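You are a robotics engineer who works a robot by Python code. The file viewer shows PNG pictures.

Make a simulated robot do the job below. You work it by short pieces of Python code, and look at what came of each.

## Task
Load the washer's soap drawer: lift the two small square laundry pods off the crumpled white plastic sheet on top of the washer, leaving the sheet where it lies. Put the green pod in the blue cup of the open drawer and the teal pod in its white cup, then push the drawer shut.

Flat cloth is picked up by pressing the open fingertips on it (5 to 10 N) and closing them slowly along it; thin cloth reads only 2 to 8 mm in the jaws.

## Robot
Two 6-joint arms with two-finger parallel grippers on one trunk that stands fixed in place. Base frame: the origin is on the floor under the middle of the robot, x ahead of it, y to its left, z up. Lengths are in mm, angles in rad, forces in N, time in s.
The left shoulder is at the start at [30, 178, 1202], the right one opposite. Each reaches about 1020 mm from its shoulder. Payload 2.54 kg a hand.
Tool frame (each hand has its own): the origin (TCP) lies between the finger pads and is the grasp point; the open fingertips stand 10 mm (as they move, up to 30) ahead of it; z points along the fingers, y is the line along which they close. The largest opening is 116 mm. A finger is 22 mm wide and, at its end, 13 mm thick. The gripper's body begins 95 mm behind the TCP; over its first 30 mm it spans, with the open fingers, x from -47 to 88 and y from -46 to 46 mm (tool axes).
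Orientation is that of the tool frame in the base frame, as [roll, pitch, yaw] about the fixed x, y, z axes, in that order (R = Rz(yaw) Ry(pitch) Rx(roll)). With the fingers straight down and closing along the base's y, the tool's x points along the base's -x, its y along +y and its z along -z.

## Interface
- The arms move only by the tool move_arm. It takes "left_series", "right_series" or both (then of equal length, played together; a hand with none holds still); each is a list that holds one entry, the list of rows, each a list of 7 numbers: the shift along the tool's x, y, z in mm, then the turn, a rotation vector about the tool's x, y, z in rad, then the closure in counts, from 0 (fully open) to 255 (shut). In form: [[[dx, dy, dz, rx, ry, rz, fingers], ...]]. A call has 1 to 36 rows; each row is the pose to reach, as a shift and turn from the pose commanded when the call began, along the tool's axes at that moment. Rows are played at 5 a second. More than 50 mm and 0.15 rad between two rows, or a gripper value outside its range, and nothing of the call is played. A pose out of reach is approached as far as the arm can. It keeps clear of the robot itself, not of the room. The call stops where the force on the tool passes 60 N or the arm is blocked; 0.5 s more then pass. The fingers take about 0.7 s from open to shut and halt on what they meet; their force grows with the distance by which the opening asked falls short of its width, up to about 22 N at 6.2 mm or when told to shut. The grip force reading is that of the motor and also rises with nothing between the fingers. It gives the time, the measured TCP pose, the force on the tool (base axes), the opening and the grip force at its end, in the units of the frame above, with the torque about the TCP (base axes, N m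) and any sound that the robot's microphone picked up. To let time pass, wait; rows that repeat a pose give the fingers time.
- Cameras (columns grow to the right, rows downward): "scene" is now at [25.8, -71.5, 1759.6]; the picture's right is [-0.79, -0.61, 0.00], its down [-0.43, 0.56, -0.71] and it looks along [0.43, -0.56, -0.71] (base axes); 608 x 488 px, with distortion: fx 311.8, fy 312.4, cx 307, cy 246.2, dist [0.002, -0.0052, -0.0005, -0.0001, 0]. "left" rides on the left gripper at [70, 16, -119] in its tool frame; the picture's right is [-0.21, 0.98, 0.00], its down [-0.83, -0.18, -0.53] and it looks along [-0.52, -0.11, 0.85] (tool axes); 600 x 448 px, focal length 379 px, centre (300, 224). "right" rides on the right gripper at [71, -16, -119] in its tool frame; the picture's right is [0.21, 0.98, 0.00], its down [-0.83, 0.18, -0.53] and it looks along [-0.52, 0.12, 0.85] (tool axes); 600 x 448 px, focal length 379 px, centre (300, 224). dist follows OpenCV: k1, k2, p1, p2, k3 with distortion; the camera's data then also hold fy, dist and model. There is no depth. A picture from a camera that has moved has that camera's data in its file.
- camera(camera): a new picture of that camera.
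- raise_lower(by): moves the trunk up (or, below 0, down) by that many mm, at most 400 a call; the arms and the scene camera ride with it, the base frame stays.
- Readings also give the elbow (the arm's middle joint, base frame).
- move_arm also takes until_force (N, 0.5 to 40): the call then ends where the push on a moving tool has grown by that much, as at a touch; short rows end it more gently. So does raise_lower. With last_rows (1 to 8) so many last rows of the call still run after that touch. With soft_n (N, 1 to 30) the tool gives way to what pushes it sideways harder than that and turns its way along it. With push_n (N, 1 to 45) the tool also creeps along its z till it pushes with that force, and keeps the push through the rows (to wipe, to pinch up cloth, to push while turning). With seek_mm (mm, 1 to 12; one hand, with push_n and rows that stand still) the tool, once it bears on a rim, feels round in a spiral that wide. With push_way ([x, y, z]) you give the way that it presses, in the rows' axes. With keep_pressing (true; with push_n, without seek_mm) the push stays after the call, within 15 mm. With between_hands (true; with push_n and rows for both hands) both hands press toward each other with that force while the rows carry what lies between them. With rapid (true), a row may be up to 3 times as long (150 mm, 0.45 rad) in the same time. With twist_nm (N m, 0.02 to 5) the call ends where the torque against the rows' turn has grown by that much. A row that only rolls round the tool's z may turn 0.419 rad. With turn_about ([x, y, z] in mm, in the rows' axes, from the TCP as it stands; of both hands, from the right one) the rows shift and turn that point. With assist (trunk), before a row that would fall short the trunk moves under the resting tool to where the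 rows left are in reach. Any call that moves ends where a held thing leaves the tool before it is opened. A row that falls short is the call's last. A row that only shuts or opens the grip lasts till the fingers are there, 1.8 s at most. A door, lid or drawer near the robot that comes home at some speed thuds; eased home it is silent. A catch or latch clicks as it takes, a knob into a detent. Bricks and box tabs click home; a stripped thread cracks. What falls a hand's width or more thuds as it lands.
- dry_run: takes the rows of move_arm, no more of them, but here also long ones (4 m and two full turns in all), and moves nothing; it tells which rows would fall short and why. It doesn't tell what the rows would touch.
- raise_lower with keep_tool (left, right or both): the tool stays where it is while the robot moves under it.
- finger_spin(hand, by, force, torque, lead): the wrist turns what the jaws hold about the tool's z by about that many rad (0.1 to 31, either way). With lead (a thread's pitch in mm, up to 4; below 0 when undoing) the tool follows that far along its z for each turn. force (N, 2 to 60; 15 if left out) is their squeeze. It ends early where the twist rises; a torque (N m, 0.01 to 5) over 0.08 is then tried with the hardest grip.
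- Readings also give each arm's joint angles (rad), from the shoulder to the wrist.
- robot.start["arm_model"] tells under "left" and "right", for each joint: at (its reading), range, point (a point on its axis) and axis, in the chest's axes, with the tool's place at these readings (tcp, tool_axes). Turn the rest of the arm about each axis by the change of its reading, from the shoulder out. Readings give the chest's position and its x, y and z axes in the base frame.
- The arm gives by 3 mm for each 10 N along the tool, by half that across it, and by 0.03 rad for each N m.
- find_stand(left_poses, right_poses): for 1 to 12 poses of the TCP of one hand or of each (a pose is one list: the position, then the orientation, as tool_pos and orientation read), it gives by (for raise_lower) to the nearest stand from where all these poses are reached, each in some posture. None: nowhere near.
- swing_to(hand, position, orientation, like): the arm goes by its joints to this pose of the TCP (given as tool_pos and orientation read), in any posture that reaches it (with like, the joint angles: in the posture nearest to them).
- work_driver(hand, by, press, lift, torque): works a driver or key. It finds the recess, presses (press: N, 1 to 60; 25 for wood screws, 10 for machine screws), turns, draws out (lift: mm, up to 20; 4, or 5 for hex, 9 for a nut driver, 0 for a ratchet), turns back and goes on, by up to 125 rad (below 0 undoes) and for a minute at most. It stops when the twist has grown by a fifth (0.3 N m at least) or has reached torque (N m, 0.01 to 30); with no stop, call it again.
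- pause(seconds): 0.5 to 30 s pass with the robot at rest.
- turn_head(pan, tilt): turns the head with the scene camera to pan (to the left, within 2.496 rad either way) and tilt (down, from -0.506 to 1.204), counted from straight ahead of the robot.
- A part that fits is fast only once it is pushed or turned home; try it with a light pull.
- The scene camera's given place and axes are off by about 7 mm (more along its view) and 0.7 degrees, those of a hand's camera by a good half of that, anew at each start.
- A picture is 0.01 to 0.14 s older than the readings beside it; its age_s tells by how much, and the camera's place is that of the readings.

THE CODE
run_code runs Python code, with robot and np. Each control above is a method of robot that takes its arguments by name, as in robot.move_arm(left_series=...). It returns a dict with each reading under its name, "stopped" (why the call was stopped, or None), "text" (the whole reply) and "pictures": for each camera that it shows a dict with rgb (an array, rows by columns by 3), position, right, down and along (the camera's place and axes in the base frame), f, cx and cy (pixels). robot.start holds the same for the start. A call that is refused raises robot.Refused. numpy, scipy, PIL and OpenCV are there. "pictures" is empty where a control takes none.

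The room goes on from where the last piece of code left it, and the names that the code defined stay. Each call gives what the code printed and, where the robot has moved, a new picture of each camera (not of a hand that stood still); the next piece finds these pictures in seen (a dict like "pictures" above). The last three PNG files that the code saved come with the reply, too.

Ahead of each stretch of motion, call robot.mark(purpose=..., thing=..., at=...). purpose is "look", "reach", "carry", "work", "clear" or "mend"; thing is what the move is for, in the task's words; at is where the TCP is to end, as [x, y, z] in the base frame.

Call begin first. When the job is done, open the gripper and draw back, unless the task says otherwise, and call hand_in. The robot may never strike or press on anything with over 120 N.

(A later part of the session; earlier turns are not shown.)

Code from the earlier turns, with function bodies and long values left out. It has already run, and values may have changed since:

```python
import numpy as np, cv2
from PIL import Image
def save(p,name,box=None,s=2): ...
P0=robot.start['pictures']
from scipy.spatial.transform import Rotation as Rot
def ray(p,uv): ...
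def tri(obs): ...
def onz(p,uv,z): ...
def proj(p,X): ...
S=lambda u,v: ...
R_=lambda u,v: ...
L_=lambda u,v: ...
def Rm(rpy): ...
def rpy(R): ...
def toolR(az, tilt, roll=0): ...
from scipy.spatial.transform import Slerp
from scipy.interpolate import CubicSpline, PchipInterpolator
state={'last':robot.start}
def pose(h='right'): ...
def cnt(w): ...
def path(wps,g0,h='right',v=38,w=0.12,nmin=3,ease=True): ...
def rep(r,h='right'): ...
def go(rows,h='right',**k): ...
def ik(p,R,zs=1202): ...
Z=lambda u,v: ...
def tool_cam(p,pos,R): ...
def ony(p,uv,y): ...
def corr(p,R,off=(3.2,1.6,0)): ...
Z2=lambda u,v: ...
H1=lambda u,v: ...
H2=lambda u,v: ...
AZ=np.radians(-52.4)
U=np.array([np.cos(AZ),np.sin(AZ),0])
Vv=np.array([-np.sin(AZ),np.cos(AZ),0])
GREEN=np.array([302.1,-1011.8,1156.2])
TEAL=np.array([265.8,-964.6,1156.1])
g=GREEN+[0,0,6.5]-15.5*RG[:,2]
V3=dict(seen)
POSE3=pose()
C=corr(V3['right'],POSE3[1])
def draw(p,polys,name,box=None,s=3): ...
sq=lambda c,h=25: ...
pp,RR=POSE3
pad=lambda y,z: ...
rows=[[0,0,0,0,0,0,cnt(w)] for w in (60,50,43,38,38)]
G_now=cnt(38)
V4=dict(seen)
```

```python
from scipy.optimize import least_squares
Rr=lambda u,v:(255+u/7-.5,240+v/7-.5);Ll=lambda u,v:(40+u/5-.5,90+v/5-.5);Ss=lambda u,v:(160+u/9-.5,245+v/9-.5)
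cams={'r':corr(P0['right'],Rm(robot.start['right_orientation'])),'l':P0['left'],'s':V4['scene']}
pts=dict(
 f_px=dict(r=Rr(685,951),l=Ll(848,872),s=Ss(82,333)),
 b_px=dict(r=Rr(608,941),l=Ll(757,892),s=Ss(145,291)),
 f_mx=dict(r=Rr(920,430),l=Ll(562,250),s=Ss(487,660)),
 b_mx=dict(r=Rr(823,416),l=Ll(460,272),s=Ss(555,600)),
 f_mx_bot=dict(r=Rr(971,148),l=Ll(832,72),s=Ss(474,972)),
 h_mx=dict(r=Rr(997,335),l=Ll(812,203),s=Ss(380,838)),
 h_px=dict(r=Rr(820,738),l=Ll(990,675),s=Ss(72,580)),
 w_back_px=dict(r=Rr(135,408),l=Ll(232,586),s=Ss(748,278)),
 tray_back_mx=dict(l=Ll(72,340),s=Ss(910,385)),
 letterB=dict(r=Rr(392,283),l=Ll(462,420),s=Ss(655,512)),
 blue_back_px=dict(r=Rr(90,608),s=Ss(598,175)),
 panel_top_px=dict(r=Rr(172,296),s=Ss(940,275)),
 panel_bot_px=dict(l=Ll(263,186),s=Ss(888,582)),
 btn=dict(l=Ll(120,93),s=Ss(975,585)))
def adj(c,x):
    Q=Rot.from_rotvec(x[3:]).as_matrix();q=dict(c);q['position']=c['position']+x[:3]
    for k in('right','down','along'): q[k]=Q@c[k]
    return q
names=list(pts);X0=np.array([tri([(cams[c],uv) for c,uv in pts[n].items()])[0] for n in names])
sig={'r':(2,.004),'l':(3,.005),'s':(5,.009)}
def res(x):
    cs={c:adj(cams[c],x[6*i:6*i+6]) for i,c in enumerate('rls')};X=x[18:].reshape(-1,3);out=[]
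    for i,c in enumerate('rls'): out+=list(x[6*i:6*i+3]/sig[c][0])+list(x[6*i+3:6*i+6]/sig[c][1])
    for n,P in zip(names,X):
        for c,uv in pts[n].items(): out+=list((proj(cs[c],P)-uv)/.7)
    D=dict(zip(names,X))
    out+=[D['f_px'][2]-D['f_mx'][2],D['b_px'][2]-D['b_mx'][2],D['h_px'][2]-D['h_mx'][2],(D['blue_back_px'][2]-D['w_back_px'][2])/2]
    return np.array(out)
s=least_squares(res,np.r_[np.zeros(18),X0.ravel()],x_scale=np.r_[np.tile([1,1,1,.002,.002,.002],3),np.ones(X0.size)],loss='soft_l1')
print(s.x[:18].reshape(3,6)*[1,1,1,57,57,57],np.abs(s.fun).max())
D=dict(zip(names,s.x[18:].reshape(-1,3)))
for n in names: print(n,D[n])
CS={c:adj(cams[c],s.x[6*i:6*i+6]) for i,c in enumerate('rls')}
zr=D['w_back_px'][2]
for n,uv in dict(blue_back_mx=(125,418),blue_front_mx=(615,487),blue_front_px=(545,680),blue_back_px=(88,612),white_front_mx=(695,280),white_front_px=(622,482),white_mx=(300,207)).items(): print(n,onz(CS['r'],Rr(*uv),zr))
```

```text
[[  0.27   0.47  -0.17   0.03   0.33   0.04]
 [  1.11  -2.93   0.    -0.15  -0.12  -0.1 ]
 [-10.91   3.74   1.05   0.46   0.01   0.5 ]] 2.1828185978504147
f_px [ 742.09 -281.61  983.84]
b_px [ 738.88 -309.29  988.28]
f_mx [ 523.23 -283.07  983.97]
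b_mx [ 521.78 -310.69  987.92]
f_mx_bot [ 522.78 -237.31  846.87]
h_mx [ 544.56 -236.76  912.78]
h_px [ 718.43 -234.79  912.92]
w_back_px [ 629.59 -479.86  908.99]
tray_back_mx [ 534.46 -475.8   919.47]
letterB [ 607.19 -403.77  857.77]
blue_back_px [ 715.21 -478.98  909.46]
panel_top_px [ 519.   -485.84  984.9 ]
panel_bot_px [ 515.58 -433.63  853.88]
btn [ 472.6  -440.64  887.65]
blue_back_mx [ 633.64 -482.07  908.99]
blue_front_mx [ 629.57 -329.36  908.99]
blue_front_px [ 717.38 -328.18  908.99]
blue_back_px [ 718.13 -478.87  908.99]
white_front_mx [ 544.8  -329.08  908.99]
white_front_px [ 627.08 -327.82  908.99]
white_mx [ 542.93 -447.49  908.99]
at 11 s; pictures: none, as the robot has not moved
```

```python
pp,RR=pose()
wps=[(pp-3*U+[0,0,32],RR,G_now),([292,-930,1228],toolR(AZ,0.75),G_now),([480,-650,1160],toolR(-0.45,0.53),G_now),([630,-425,1070],toolR(-0.05,0.39),G_now),([650,-398,1010],toolR(0,0.37),G_now)]
def path2(wps,g0,speeds,h='right',w=0.12):
    """like path, with a speed (mm a row) for each leg"""
    p0,R0=pose(h)
    Ps=[p0]+[np.array(x[0],float) for x in wps];Rs=[R0]+[x[1] for x in wps];G=[g0]+[x[2] for x in wps]
    t=[0]
    for i in range(1,len(Ps)):
        t.append(t[-1]+max(np.linalg.norm(Ps[i]-Ps[i-1])/speeds[i-1],Rot.from_matrix(Rs[i-1].T@Rs[i]).magnitude()/w,1e-3))
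    t=np.array(t);pf=PchipInterpolator(t,np.array(Ps));sl=Slerp(t,Rot.from_matrix(np.array(Rs)))
    n=int(np.ceil(t[-1]))+1
    while True:
        sp=np.ones(n);sp[0]=.6;sp[-1]=.5
        ts=np.minimum(np.cumsum(sp)/sp.sum()*t[-1],t[-1]);PP=pf(ts);RR=sl(ts)
        dp=np.linalg.norm(np.diff(np.vstack([p0,PP]),axis=0),axis=1).max()
        al=Rot.concatenate([Rot.from_matrix(R0[None]),RR]);dr=(al[:-1].inv()*al[1:]).magnitude().max()
        if dp<49 and dr<.147: break
        n+=1
    state['PP']=PP;state['RR']=RR.as_matrix()
    return [list(map(float,R0.T@(PP[i]-p0)))+list(map(float,Rot.from_matrix(R0.T@RR[i].as_matrix()).as_rotvec()))+[float(np.interp(ts[i],t,G))] for i in range(n)]
rows=path2(wps,G_now,[12,30,44,44,26])
print(len(rows))
for P,R in zip(state['PP'],state['RR']): print(P,P-245*R[:,2])
d=robot.dry_run(right_series=[rows]);print(d['text'])
if 'every row is in reach' in d['text']:
    robot.mark(purpose='carry',thing='green pod to the blue cup',at=wps[-1][0])
    r=go(rows)
```

```text
24
[  293.89 -1002.39  1183.2 ] [ 186.71 -862.67 1353.54]
[  293.16 -1001.72  1195.06] [ 185.98 -862.   1365.4 ]
[  292.64 -1000.45  1205.54] [ 185.46 -860.74 1375.88]
[ 292.31 -988.41 1215.77] [ 186.75 -850.96 1388.94]
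[ 292.07 -955.76 1225.15] [ 188.58 -821.21 1401.82]
[ 292.33 -922.64 1227.9 ] [ 189.55 -792.48 1408.23]
[ 300.09 -891.21 1225.42] [ 194.05 -770.08 1410.1 ]
[ 316.56 -858.1  1220.07] [ 207.87 -746.23 1409.01]
[ 339.66 -823.74 1212.43] [ 228.93 -721.33 1405.5 ]
[ 367.28 -788.55 1203.04] [ 255.14 -695.78 1400.13]
[ 397.34 -752.97 1192.49] [ 284.43 -669.96 1393.45]
[ 427.75 -717.42 1181.33] [ 314.69 -644.27 1386.  ]
[ 456.4  -682.35 1170.12] [ 343.83 -619.1  1378.33]
[ 481.23 -648.16 1159.44] [ 369.76 -594.71 1370.96]
[ 505.27 -612.01 1148.77] [ 395.16 -566.17 1362.78]
[ 531.01 -573.06 1137.35] [ 422.76 -534.76 1353.78]
[ 556.94 -533.76 1125.07] [ 451.03 -502.88 1343.83]
[ 581.56 -496.53 1111.84] [ 478.47 -472.93 1332.84]
[ 603.36 -463.8  1097.54] [ 503.57 -447.32 1320.69]
[ 620.84 -438.03 1082.08] [ 524.79 -428.46 1307.26]
[ 632.7  -421.27 1065.22] [ 540.09 -417.08 1292.01]
[ 641.63 -408.9  1044.98] [ 550.6  -406.4  1272.43]
[ 648.06 -400.28 1021.99] [ 558.64 -399.46 1250.09]
[ 650. -398. 1010.] [ 561.4  -398.   1238.42]
every row is in reach
stopped None t 16.2
  tool_pos [649.7, -396.7, 1008.1]
  orientation [-3.138, 0.368, -3.141]
  ft_force [0.0, 0.6, -0.3]
  torque [-0.03, 0.01, -0.02]
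  width 44.0
  finger_force 13.7
  joint angles [0.391, 0.73, 0.0, 2.337, 0.141, 1.227, -0.414]
  >> chest position: [4.0, -2.0, 1200.2]
at 16 s; pictures: scene, right
```

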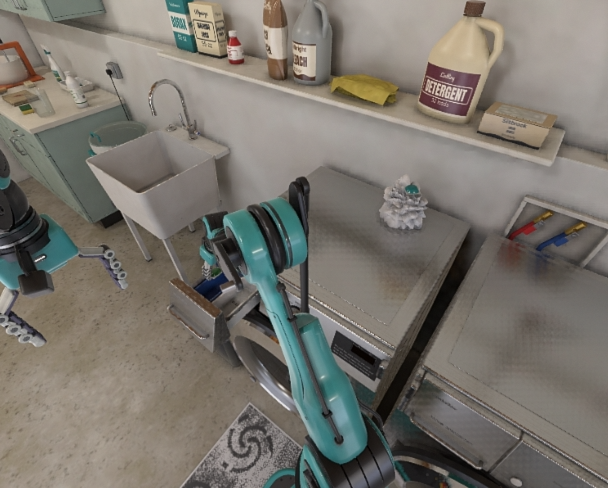

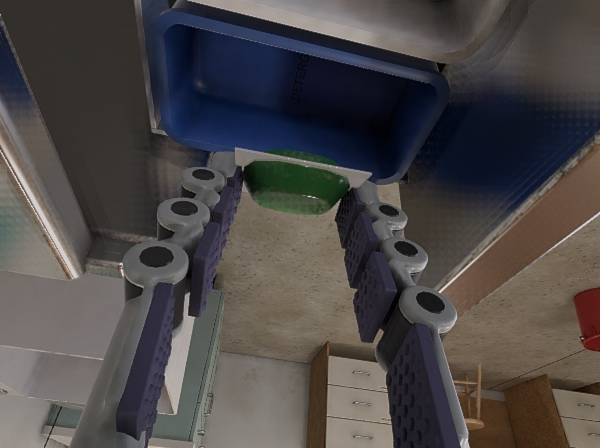

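```python
V5=dict(seen);POSE5=pose();E=corr(V5['right'],POSE5[1]);pp,RR=POSE5
rect=lambda x0,x1,y0,y1,z:[np.array(q,float) for q in((x0,y0,z),(x1,y0,z),(x1,y1,z),(x0,y1,z))]
draw(E,[(rect(631,717,-480,-328,909),(255,0,0)),(rect(543,628,-480,-328,909),(255,0,0)),(rect(640,708,-471,-337,858),(255,255,0))],'a.png',(120,0,480,260),3)
a=np.asarray(Image.fromarray(V5['right']['rgb']).crop((120,0,480,260)).resize((1080,780),Image.BICUBIC)).astype(float)
Image.fromarray((255*(a/255)**.55).astype(np.uint8)).save('b.png')
TC5=tool_cam(E,*POSE5)
print('flange near corners (tool)',ony(TC5,(235.5,148.5),-24.5),ony(TC5,(371,174),24.5))
from scipy.optimize import brentq
o1,d1=ray(TC5,(235.5,148.5));o2,d2=ray(TC5,(371,174))
def at(o,d,z): return o+d*(z-o[2])/d[2]
z=brentq(lambda z:np.linalg.norm(at(o1,d1,z)-at(o2,d2,z))-49,-60,60);print(at(o1,d1,z),at(o2,d2,z))
```

```text
flange near corners (tool) [ 31.83 -24.5  -18.44] [19.01 24.5  14.81]
[ 21.35 -26.86   6.85] [22.25 22.13  6.85]
at 16 s; pictures: a.png, b.png
```

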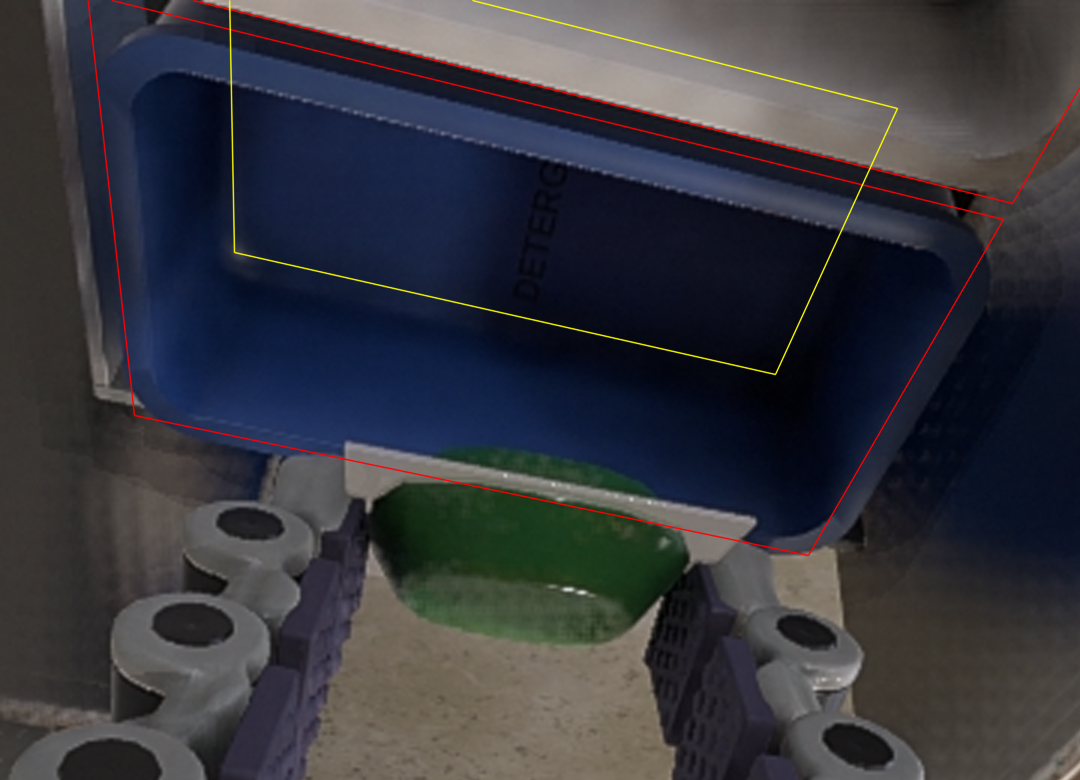

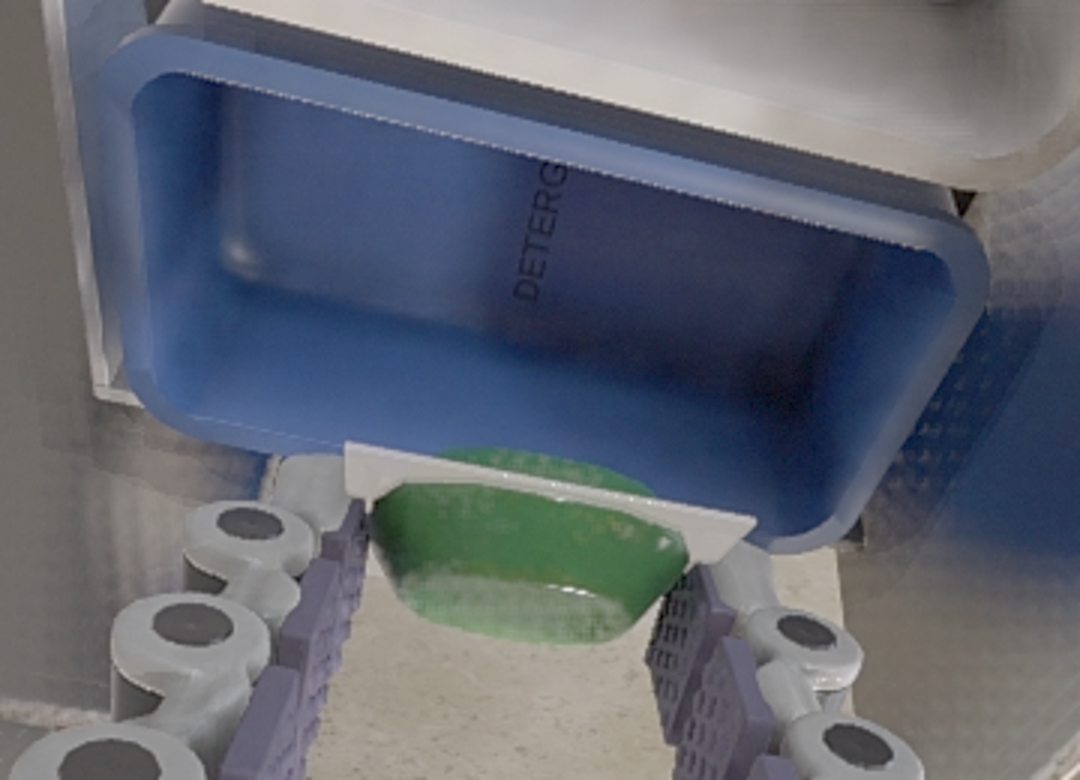

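```python
RP=toolR(0,0.37)
robot.mark(purpose='carry',thing='green pod into the blue cup',at=[672.5,-398,899])
rows=path2([([669,-398,962],RP,G_now),([672.5,-398,914],RP,G_now)],G_now,[24,18])
r=go(rows)
if r['stopped'] is None and np.linalg.norm(r['right_ft_force'])<3:
    pp,RR=pose();dv=RR.T@np.array([0,0,-1.])
    r=go([list(dv*k)+[0,0,0,G_now] for k in (4,8,11,14,17,20)],until_force=2.5)
```

```text
stopped None t 18.1
  tool_pos [672.4, -399.5, 914.8]
  orientation [3.139, 0.373, 3.14]
  ft_force [0.0, -0.4, -0.8]
  torque [-0.03, 0.03, 0.0]
  width 44.0
  finger_force 14.1
  joint angles [0.382, 0.97, 0.0, 2.48, 0.147, 1.222, -0.407]
  >> chest position: [4.2, -2.1, 1200.2]
stopped stopped in row 6 (right hand): the force on the tool changed by as much as was asked; the commanded pose now lies on the row's line, as far along as the tool got t 19.8
  tool_pos [671.9, -398.2, 898.9]
  orientation [3.139, 0.373, 3.14]
  ft_force [0.1, 0.3, 0.0]
  torque [0.01, -0.02, -0.03]
  width 44.0
  finger_force 13.8
  joint angles [0.38, 1.002, 0.0, 2.505, 0.147, 1.222, -0.405]
  >> chest position: [4.3, -2.1, 1200.1]
at 20 s; pictures: scene, right
```

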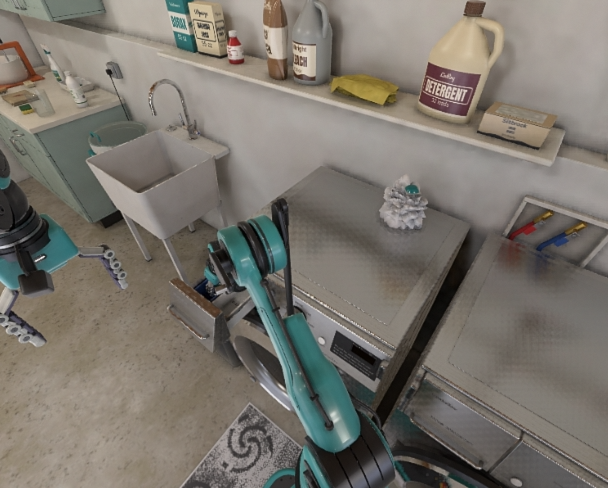

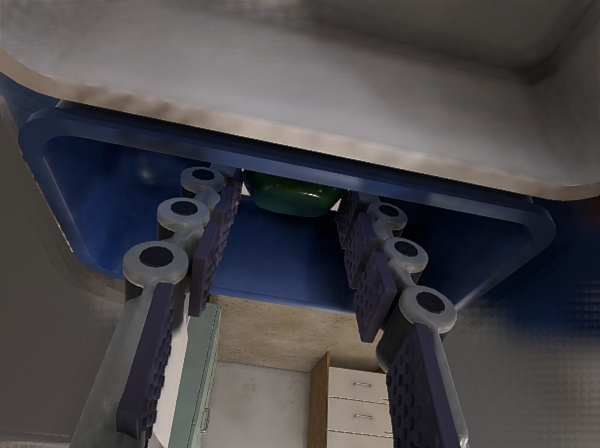

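```python
pp,RR=pose()
robot.mark(purpose='clear',thing='green pod in the blue cup',at=[660,-400,985])
rows=[[0,0,0,0,0,0,cnt(w)] for w in (52,59,59)]
G_now=cnt(59)
rows+=path2([([667,-399,935],RP,G_now),([655,-400,1005],RP,G_now)],G_now,[16,30])
r=go(rows)
```

```text
stopped None t 22.7
  tool_pos [657.4, -402.1, 1006.2]
  orientation [3.138, 0.371, 3.14]
  ft_force [-0.6, -0.4, 0.1]
  torque [0.03, 0.01, -0.03]
  width 58.7
  finger_force 0.0
  joint angles [0.396, 0.75, 0.0, 2.323, 0.152, 1.227, -0.421]
  >> chest position: [4.1, -2.1, 1200.1]
at 23 s; pictures: scene, right
```

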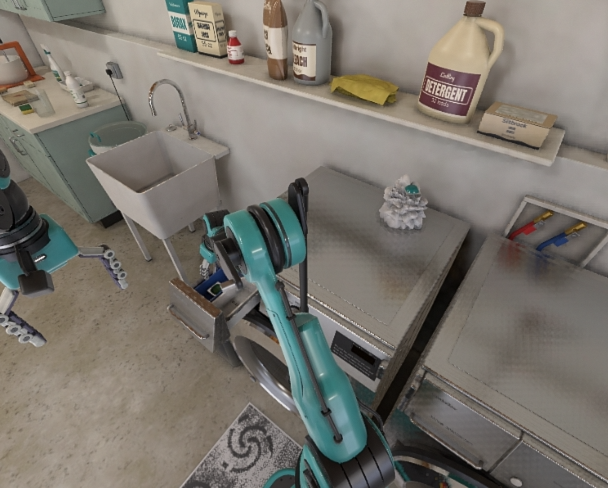

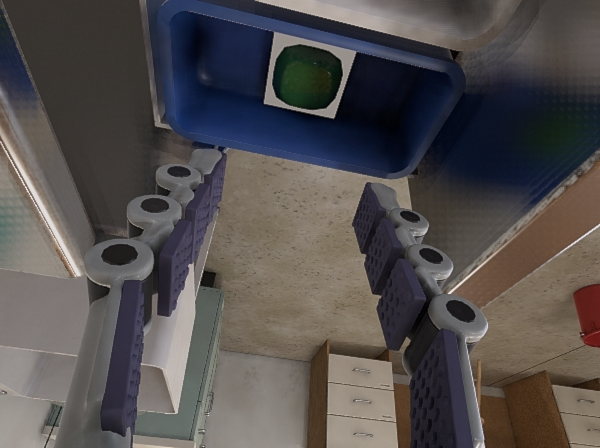

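```python
V6=dict(seen);POSE6=pose()
RT=toolR(AZ,0.65)
gt=TEAL-RT@np.array([3.5,0,24.1]);print(gt,ik(gt,RT),gt-245*RT[:,2])
pre=gt-28*U+[0,0,32]
wps=[([632,-425,1075],toolR(-0.05,0.38),cnt(60)),([470,-650,1175],toolR(-0.45,0.5),cnt(68)),([272,-885,1222],toolR(AZ+.03,0.63),cnt(74)),(pre,RT,cnt(74))]
rows=path2(wps,G_now,[32,45,45,24]);print(len(rows))
d=robot.dry_run(right_series=[rows]);print(d['text'])
if 'every row is in reach' in d['text']:
    robot.mark(purpose='reach',thing='teal pod',at=list(pre))
    r=go(rows);G_now=cnt(74)
```

```text
[ 258.6  -955.25 1177.4 ] {'r': 674, 'wz': 1372, 'q1': np.float64(1.37), 'q5': np.float64(0.32), 'q6': np.float64(0.99), 'q7': np.float64(-0.55)} [ 168.13 -837.78 1372.44]
21
every row is in reach
stopped None t 27.6
  tool_pos [242.1, -932.7, 1209.6]
  orientation [-3.133, 0.65, 2.234]
  ft_force [0.7, -0.5, 0.8]
  torque [-0.03, 0.0, 0.0]
  width 74.2
  finger_force 0.1
  joint angles [1.382, 0.689, 0.0, 1.775, 0.326, 0.995, -0.569]
  >> chest position: [2.6, -1.9, 1200.9]
at 28 s; pictures: scene, right
```

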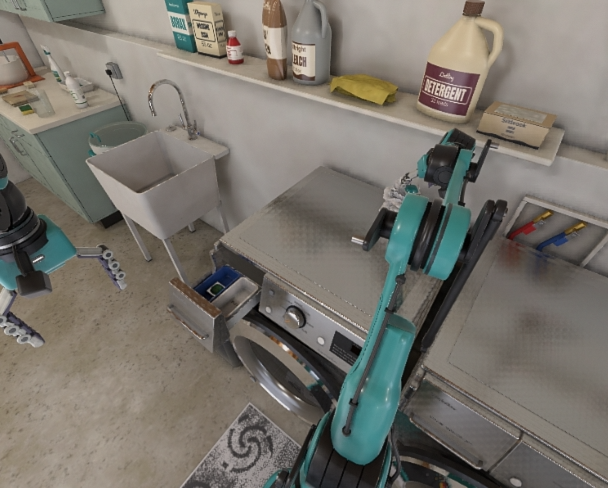

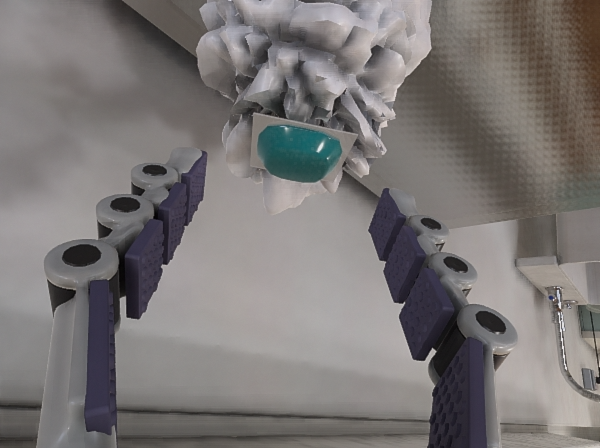

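```python
V7=dict(seen);POSE7=pose();F=corr(V7['right'],POSE7[1])
draw(F,[(sq(TEAL,24.5),(255,0,0))],'a.png',(210,60,400,230),6)
for uv in [(252.5,112.5),(358,134),(250,166)]: q=onz(F,uv,1156)-TEAL;print(q@U,q@Vv)
```

```text
-24.37998940579874 -22.536517465730892
-25.84392127524903 26.66199851088043
25.633479609951106 -21.211068055958602
at 28 s; pictures: a.png
```

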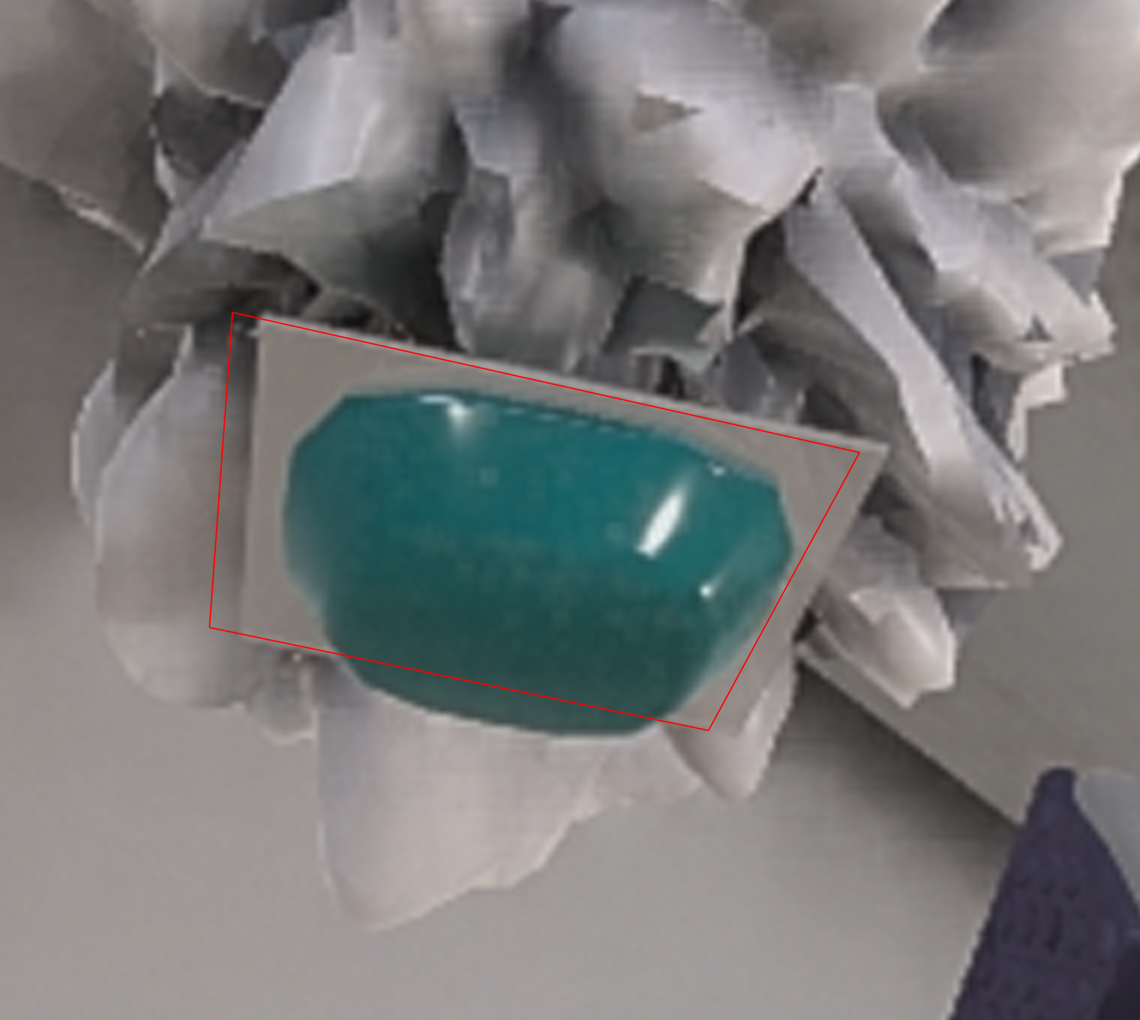

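```python
TEAL2=TEAL+4.0*Vv
RT=toolR(AZ-0.015,0.65);gt=TEAL2-RT@np.array([3.5,0,24.1])
robot.mark(purpose='reach',thing='teal pod',at=list(gt))
rows=path([(gt,RT,cnt(68))],G_now,v=14)
rows+=[rows[-1][:6]+[cnt(w)] for w in (60,51,44,38,38)]
r=go(rows);G_now=cnt(38);print(gt)
```

```text
stopped None t 30.5
  tool_pos [263.5, -951.9, 1178.1]
  orientation [3.141, 0.648, 2.211]
  ft_force [0.1, -0.2, -0.1]
  torque [0.0, 0.01, -0.02]
  width 43.9
  finger_force 18.9
  joint angles [1.356, 0.784, 0.0, 1.801, 0.305, 0.988, -0.518]
  >> chest position: [2.6, -2.0, 1200.9]
[ 261.91 -952.7  1177.4 ]
at 31 s; pictures: scene, right
```

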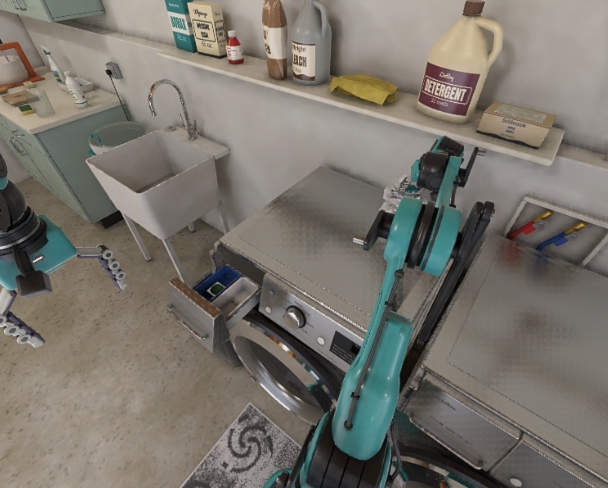

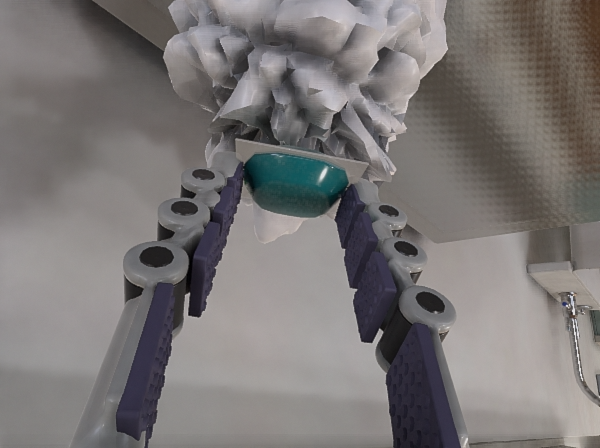

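```python
V8=dict(seen);POSE8=pose()
pp,RR=pose();RP=toolR(0,0.3)
wps=[(pp-4*U+[0,0,28],RR,G_now),([275,-880,1215],toolR(AZ+.03,0.62),G_now),([430,-640,1160],toolR(-0.45,0.45),G_now),([555,-425,1070],toolR(-0.05,0.32),G_now),([570,-398,1010],RP,G_now)]
rows=path2(wps,G_now,[12,30,44,44,26]);print(len(rows))
d=robot.dry_run(right_series=[rows]);print(d['text'])
if 'every row is in reach' in d['text']:
    robot.mark(purpose='carry',thing='teal pod to the white cup',at=wps[-1][0])
    r=go(rows)
```

```text
22
every row is in reach
stopped None t 35.5
  tool_pos [567.5, -397.0, 1012.6]
  orientation [3.141, 0.304, 3.139]
  ft_force [-0.8, -0.2, -0.1]
  torque [-0.02, 0.01, -0.01]
  width 43.9
  finger_force 19.4
  joint angles [0.442, 0.59, 0.0, 2.431, 0.133, 1.295, -0.459]
  >> chest position: [3.4, -1.0, 1200.6]
at 35 s; pictures: scene, right
```

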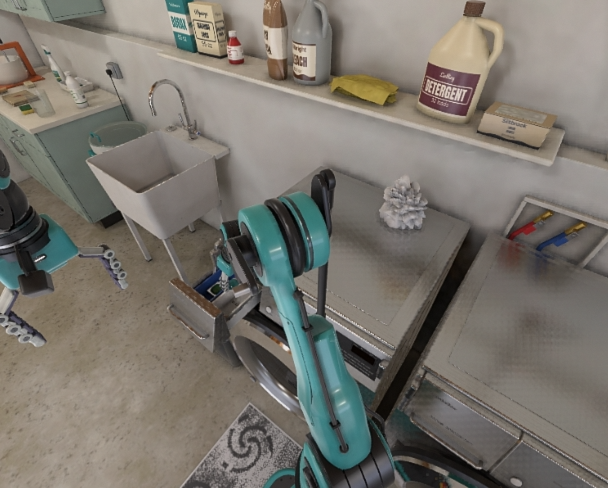

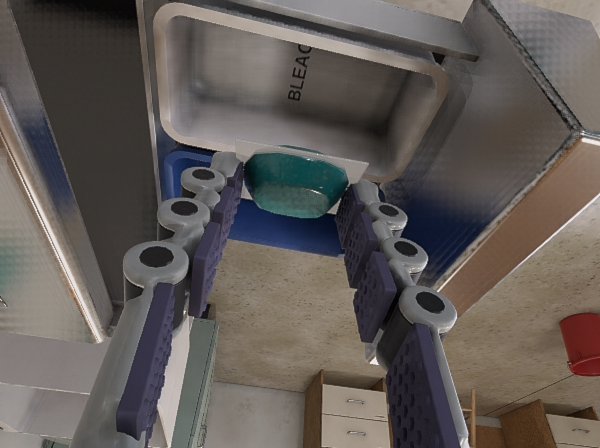

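```python
V9=dict(seen);POSE9=pose();Hc=corr(V9['right'],POSE9[1])
draw(Hc,[(rect(544,629,-480,-328,909),(255,0,0)),([D['b_mx'],D['b_px'],D['f_px'],D['f_mx']],(255,255,0))],'a.png',None,2)
for uv in[(300,26),(300,36),(205,152),(205,143),(156,75),(165,75),(432,120),(423,118)]: print(uv,onz(Hc,uv,909))
TC9=tool_cam(Hc,*POSE9);o1,d1=ray(TC9,(235.5,139));o2,d2=ray(TC9,(368,163))
z=brentq(lambda z:np.linalg.norm(at(o1,d1,z)-at(o2,d2,z))-49,-60,60);print(at(o1,d1,z),at(o2,d2,z))
```

```text
(300, 26) [ 540.58 -407.85  909.  ]
(300, 36) [ 545.25 -406.87  909.  ]
(205, 152) [ 632.49 -452.65  909.  ]
(205, 143) [ 625.   -452.77  909.  ]
(156, 75) [ 584.41 -480.48  909.  ]
(165, 75) [ 583.18 -475.5   909.  ]
(432, 120) [ 573.93 -322.19  909.  ]
(423, 118) [ 573.96 -327.75  909.  ]
[ 22.93 -27.05  12.42] [24.4  21.93 12.42]
at 35 s; pictures: a.png
```

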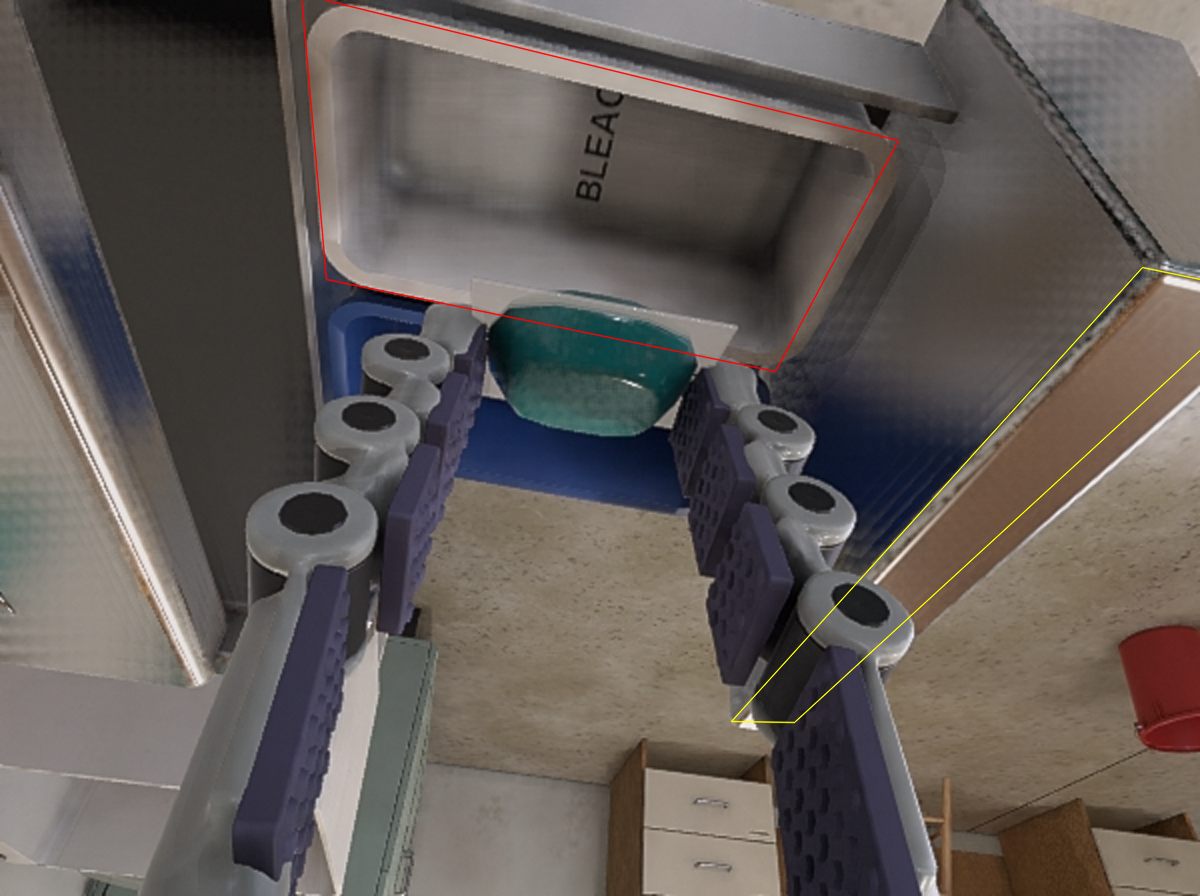

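```python
robot.mark(purpose='carry',thing='teal pod into the white cup',at=[582,-398,900])
rows=path2([([579.5,-398,964],RP,G_now),([582,-398,914],RP,G_now)],G_now,[24,18])
r=go(rows)
if r['stopped'] is None and np.linalg.norm(r['right_ft_force'])<3:
    pp,RR=pose();dv=RR.T@np.array([0,0,-1.])
    r=go([list(dv*k)+[0,0,0,G_now] for k in (4,8,11,14,17,19)],until_force=2.5)
```

```text
stopped None t 37.1
  tool_pos [581.8, -400.1, 912.9]
  orientation [3.141, 0.304, 3.139]
  ft_force [1.1, -0.4, -0.3]
  torque [-0.02, 0.0, 0.01]
  width 43.9
  finger_force 18.7
  joint angles [0.433, 0.85, 0.0, 2.637, 0.131, 1.293, -0.45]
  >> chest position: [3.7, -1.1, 1200.6]
stopped stopped in row 6 (right hand): the force on the tool changed by as much as was asked; the commanded pose now lies on the row's line, as far along as the tool got t 38.8
  tool_pos [582.7, -399.6, 900.8]
  orientation [3.141, 0.302, 3.139]
  ft_force [0.9, 0.6, 0.1]
  torque [0.01, 0.04, 0.01]
  width 43.9
  finger_force 19.3
  joint angles [0.433, 0.883, 0.0, 2.658, 0.131, 1.293, -0.45]
  >> chest position: [3.8, -1.1, 1200.5]
at 39 s; pictures: scene, right
```

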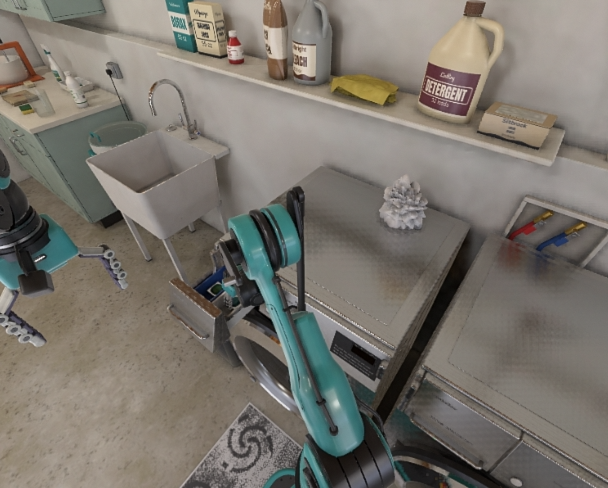

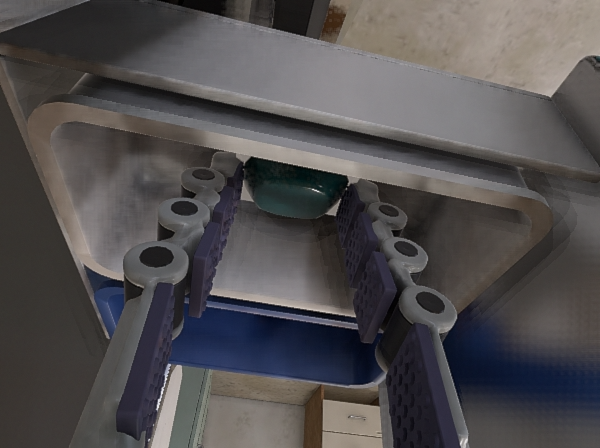

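```python
robot.mark(purpose='clear',thing='teal pod in the white cup',at=[568,-402,1010])
rows=[[0,0,0,0,0,0,cnt(w)] for w in (52,59,59)]
G_now=cnt(59)
rows+=path2([([578,-400,937],RP,G_now),([568,-402,1010],RP,G_now)],G_now,[16,30])
r=go(rows)
```

```text
stopped None t 41.6
  tool_pos [567.4, -402.7, 1009.0]
  orientation [3.138, 0.301, -3.139]
  ft_force [0.1, 0.5, -0.1]
  torque [0.0, 0.02, 0.0]
  width 59.0
  finger_force 0.0
  joint angles [0.452, 0.602, 0.0, 2.431, 0.138, 1.3, -0.475]
  >> chest position: [3.6, -1.1, 1200.5]
at 42 s; pictures: scene, right
```

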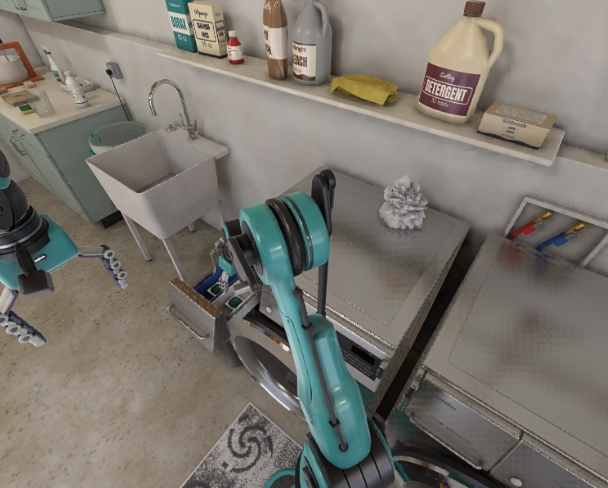

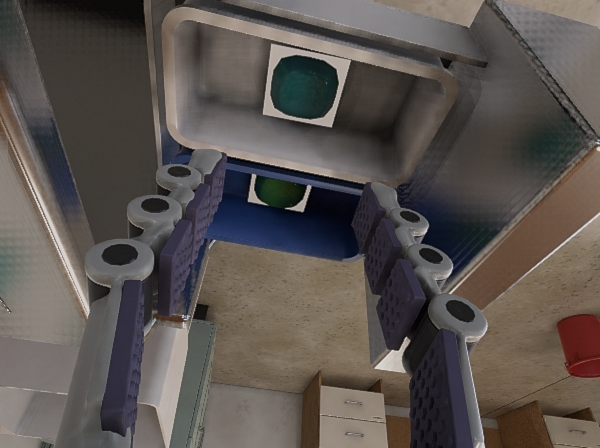

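```python
V10=dict(seen)
RL=toolR(np.radians(-75),0.95)
tip=np.array([632,-240,956.]);preL=tip-30*RL[:,2]
RMid=Slerp([0,1],Rot.from_matrix([pose('left')[1],RL]))(0.72).as_matrix()
rowsL=path2([([590,-165,1070],RMid,230),(preL,RL,255)],0,[40,28],h='left');PL=state['PP'].copy();RLs=state['RR'].copy()
RRet=toolR(-0.2,0.12)
rowsR=path2([([545,-425,1085],toolR(-0.04,0.26),cnt(70)),([420,-545,1160],RRet,0)],G_now,[26,26]);PR=state['PP'].copy()
n=max(len(rowsL),len(rowsR));print(len(rowsL),len(rowsR))
rowsL+=[rowsL[-1]]*(n-len(rowsL));rowsR+=[rowsR[-1]]*(n-len(rowsR))
d=robot.dry_run(left_series=[rowsL],right_series=[rowsR]);print(d['text'])
end=preL+[0,-235,0]
print(robot.dry_run(left_series=[path2([(preL,RL,255),(end,RL,255)],0,[45,40],h='left')])['text'])
for P,R in zip(PL,RLs): print(P,P-245*R[:,2])
```

```text
15 12
every row is in reach
every row is in reach
[ 472.72  -68.31 1334.84] [ 464.44  -61.81 1579.62]
[ 488.05  -77.88 1302.53] [ 466.46  -58.95 1545.84]
[ 502.73  -87.71 1271.17] [ 469.09  -55.34 1511.68]
[ 516.75  -97.79 1240.72] [ 472.5   -51.12 1477.13]
[ 530.13 -108.09 1211.16] [ 476.84  -46.48 1442.23]
[ 542.88 -118.6  1182.47] [ 482.24  -41.6  1407.01]
[ 555.01 -129.31 1154.62] [ 488.79  -36.66 1371.54]
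[ 566.51 -140.19 1127.57] [ 496.6   -31.85 1335.89]
[ 577.41 -151.23 1101.29] [ 505.71  -27.37 1300.15]
[ 587.71 -162.41 1075.77] [ 516.16  -23.41 1264.41]
[ 597.37 -173.82 1051.14] [ 527.66  -21.4  1229.85]
[ 606.3  -185.64 1027.71] [ 539.93  -20.77 1196.35]
[ 614.53 -197.79 1005.34] [ 553.    -21.2  1163.64]
[ 622.12 -210.17  983.88] [ 566.88  -22.74 1131.68]
[ 625.68 -216.43  973.45] [ 574.1   -23.93 1115.96]
at 42 s; pictures: scene
```

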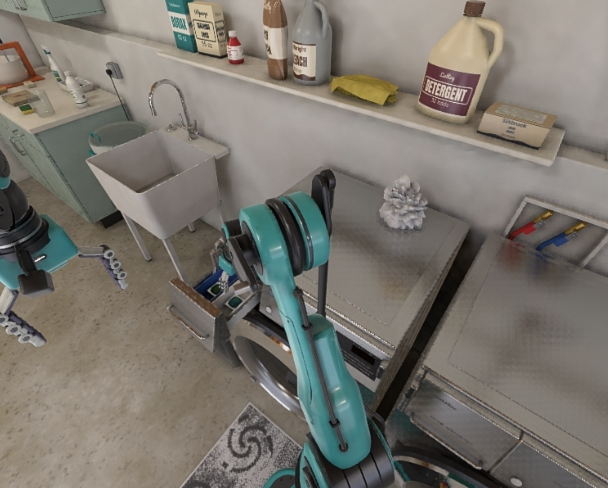

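```python
robot.mark(purpose='reach',thing='front of the soap drawer',at=list(preL))
r=robot.move_arm(left_series=[rowsL],right_series=[rowsR]);state['last']=r;rep(r,'left');rep(r,'right')
```

```text
stopped None t 46.0
  tool_pos [626.0, -217.6, 974.9]
  orientation [-3.133, 0.948, 1.838]
  ft_force [1.0, 0.5, 0.2]
  torque [0.01, 0.0, 0.01]
  width 0.0
  finger_force 18.6
  joint angles [-0.356, 1.002, 0.0, 2.559, 0.853, 1.08, -1.178]
  >> chest position: [3.7, -1.5, 1200.6]
stopped None t 46.0
  tool_pos [422.4, -544.8, 1160.4]
  orientation [-3.134, 0.121, 2.943]
  ft_force [0.2, -0.6, 0.6]
  torque [0.01, 0.04, 0.01]
  width 116.0
  finger_force 0.0
  joint angles [0.78, 0.309, 0.0, 1.988, 0.061, 1.463, -0.583]
  >> chest position: [3.7, -1.5, 1200.6]
at 46 s; pictures: scene, right, left
```

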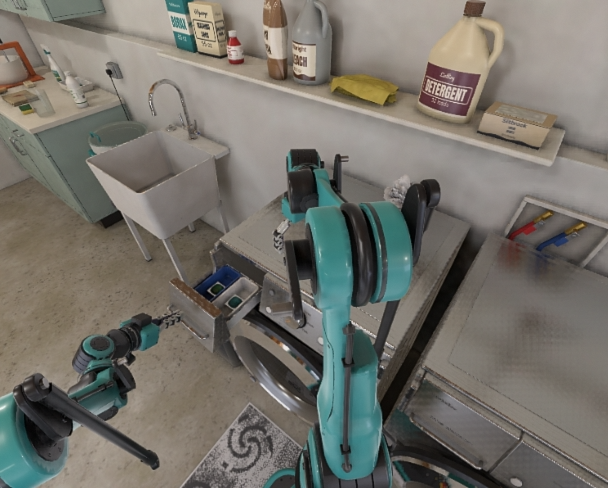

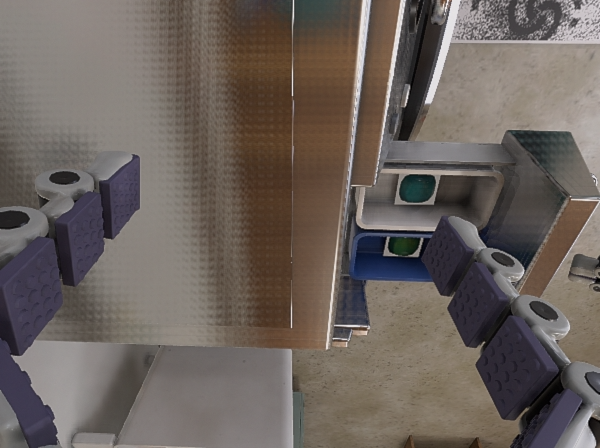

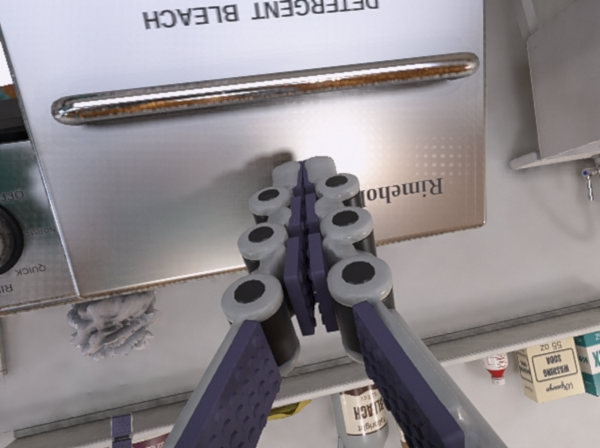

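```python
V11=dict(seen)
pp,RR=pose('left');dv=RR.T@np.array([0,-1.,0])
robot.mark(purpose='work',thing='soap drawer, pushed shut',at=list(pp+[0,-225,0]))
ds=[7,14,20,26,33,42,54,68,82,96,110,124,138,152,165,176,185,191]
r=go([list(dv*k)+[0,0,0,255] for k in ds],h='left')
```

```text
stopped None t 50.3
  tool_pos [625.7, -407.4, 976.0]
  orientation [-3.137, 0.949, 1.839]
  ft_force [-0.2, 3.5, -0.3]
  torque [0.03, 0.03, 0.01]
  width 0.0
  finger_force 18.6
  joint angles [-0.625, 1.168, 0.0, 2.307, 0.724, 0.888, -0.951]
  >> chest position: [4.1, -2.3, 1202.4]
at 50 s; pictures: scene, left
```

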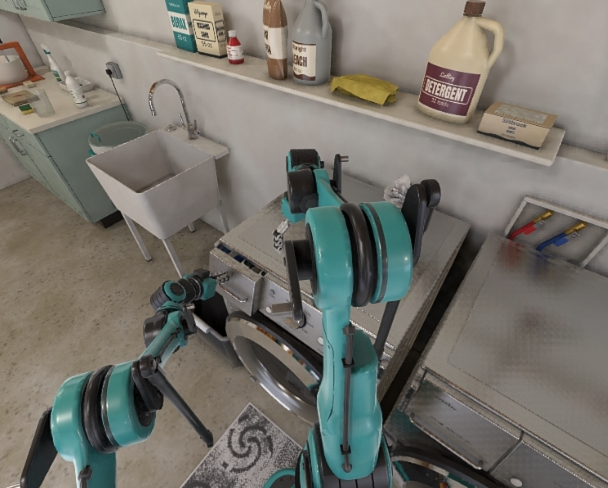

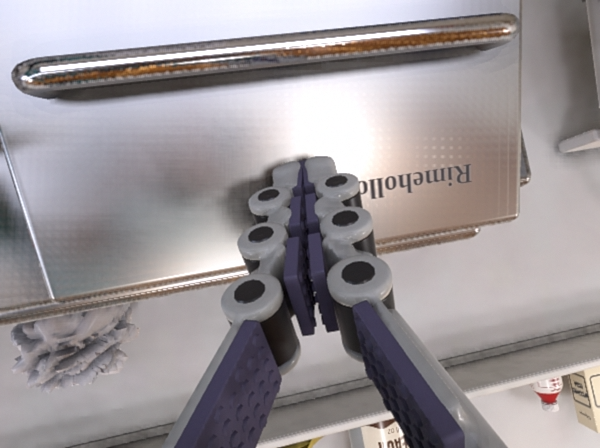

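```python
pp,RR=pose('left');dv=RR.T@np.array([0,-1.,0])
ds=[5,10,15,20,24,28,31,34,37,40,43,46,49,52]
r=go([list(dv*k)+[0,0,0,255] for k in ds],h='left',until_force=10)
print(r['text'])
c=robot.camera(camera='right');V12=c['pictures'];save(V12['right'],'a.png',(280,80,520,400),3.5)
```

```text
stopped stopped in row 13 (left hand): the force on the tool changed by as much as was asked; the commanded pose now lies on the row's line, as far along as the tool got t 53.4
  tool_pos [624.6, -443.5, 976.8]
  orientation [-3.135, 0.949, 1.839]
  ft_force [1.1, 5.0, 2.0]
  torque [0.01, 0.0, 0.02]
  width 0.0
  finger_force 18.9
  joint angles [-0.668, 1.22, 0.0, 2.238, 0.696, 0.859, -0.906]
  >> chest position: [4.2, -2.1, 1202.4]
  >> heard: thud
t: 53.4
left_tool_pos: [624.6, -443.5, 976.8]
left_orientation: [-3.135, 0.949, 1.839]
left_ft_force: [1.1, 5.0, 2.0]
left_torque: [0.01, 0.0, 0.02]
left_width: 0.0
left_finger_force: 18.9
left_joint angles: [-0.668, 1.22, 0.0, 2.238, 0.696, 0.859, -0.906]
left_elbow: [289.6, -25.6, 1321.9]
right_tool_pos: [422.1, -545.1, 1160.4]
right_orientation: [-3.134, 0.121, 2.941]
right_ft_force: [-1.2, -0.3, 0.6]
right_torque: [-0.04, -0.02, 0.02]
right_width: 116.0
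right_finger_force: 0.1
right_joint angles: [0.78, 0.309, 0.0, 1.988, 0.061, 1.463, -0.583]
right_elbow: [107.0, -255.1, 1541.7]
left joints allow a turn about the tool's z of: [2.094, -3.84]
trunk travel left (down, up): [-250.0, 290.0]
chest position: [4.2, -2.1, 1202.4]
chest axes: [[1.0, -0.0002, -0.0027], [0.0002, 1.0, 0.0017], [0.0027, -0.0017, 1.0]]
head pan, tilt: [-0.918, 0.78]
heard: thud
stopped in row 13 (left hand): the force on the tool changed by as much as was asked; the commanded pose now lies on the row's line, as far along as the tool got
at 53 s; pictures: scene, left, a.png
```

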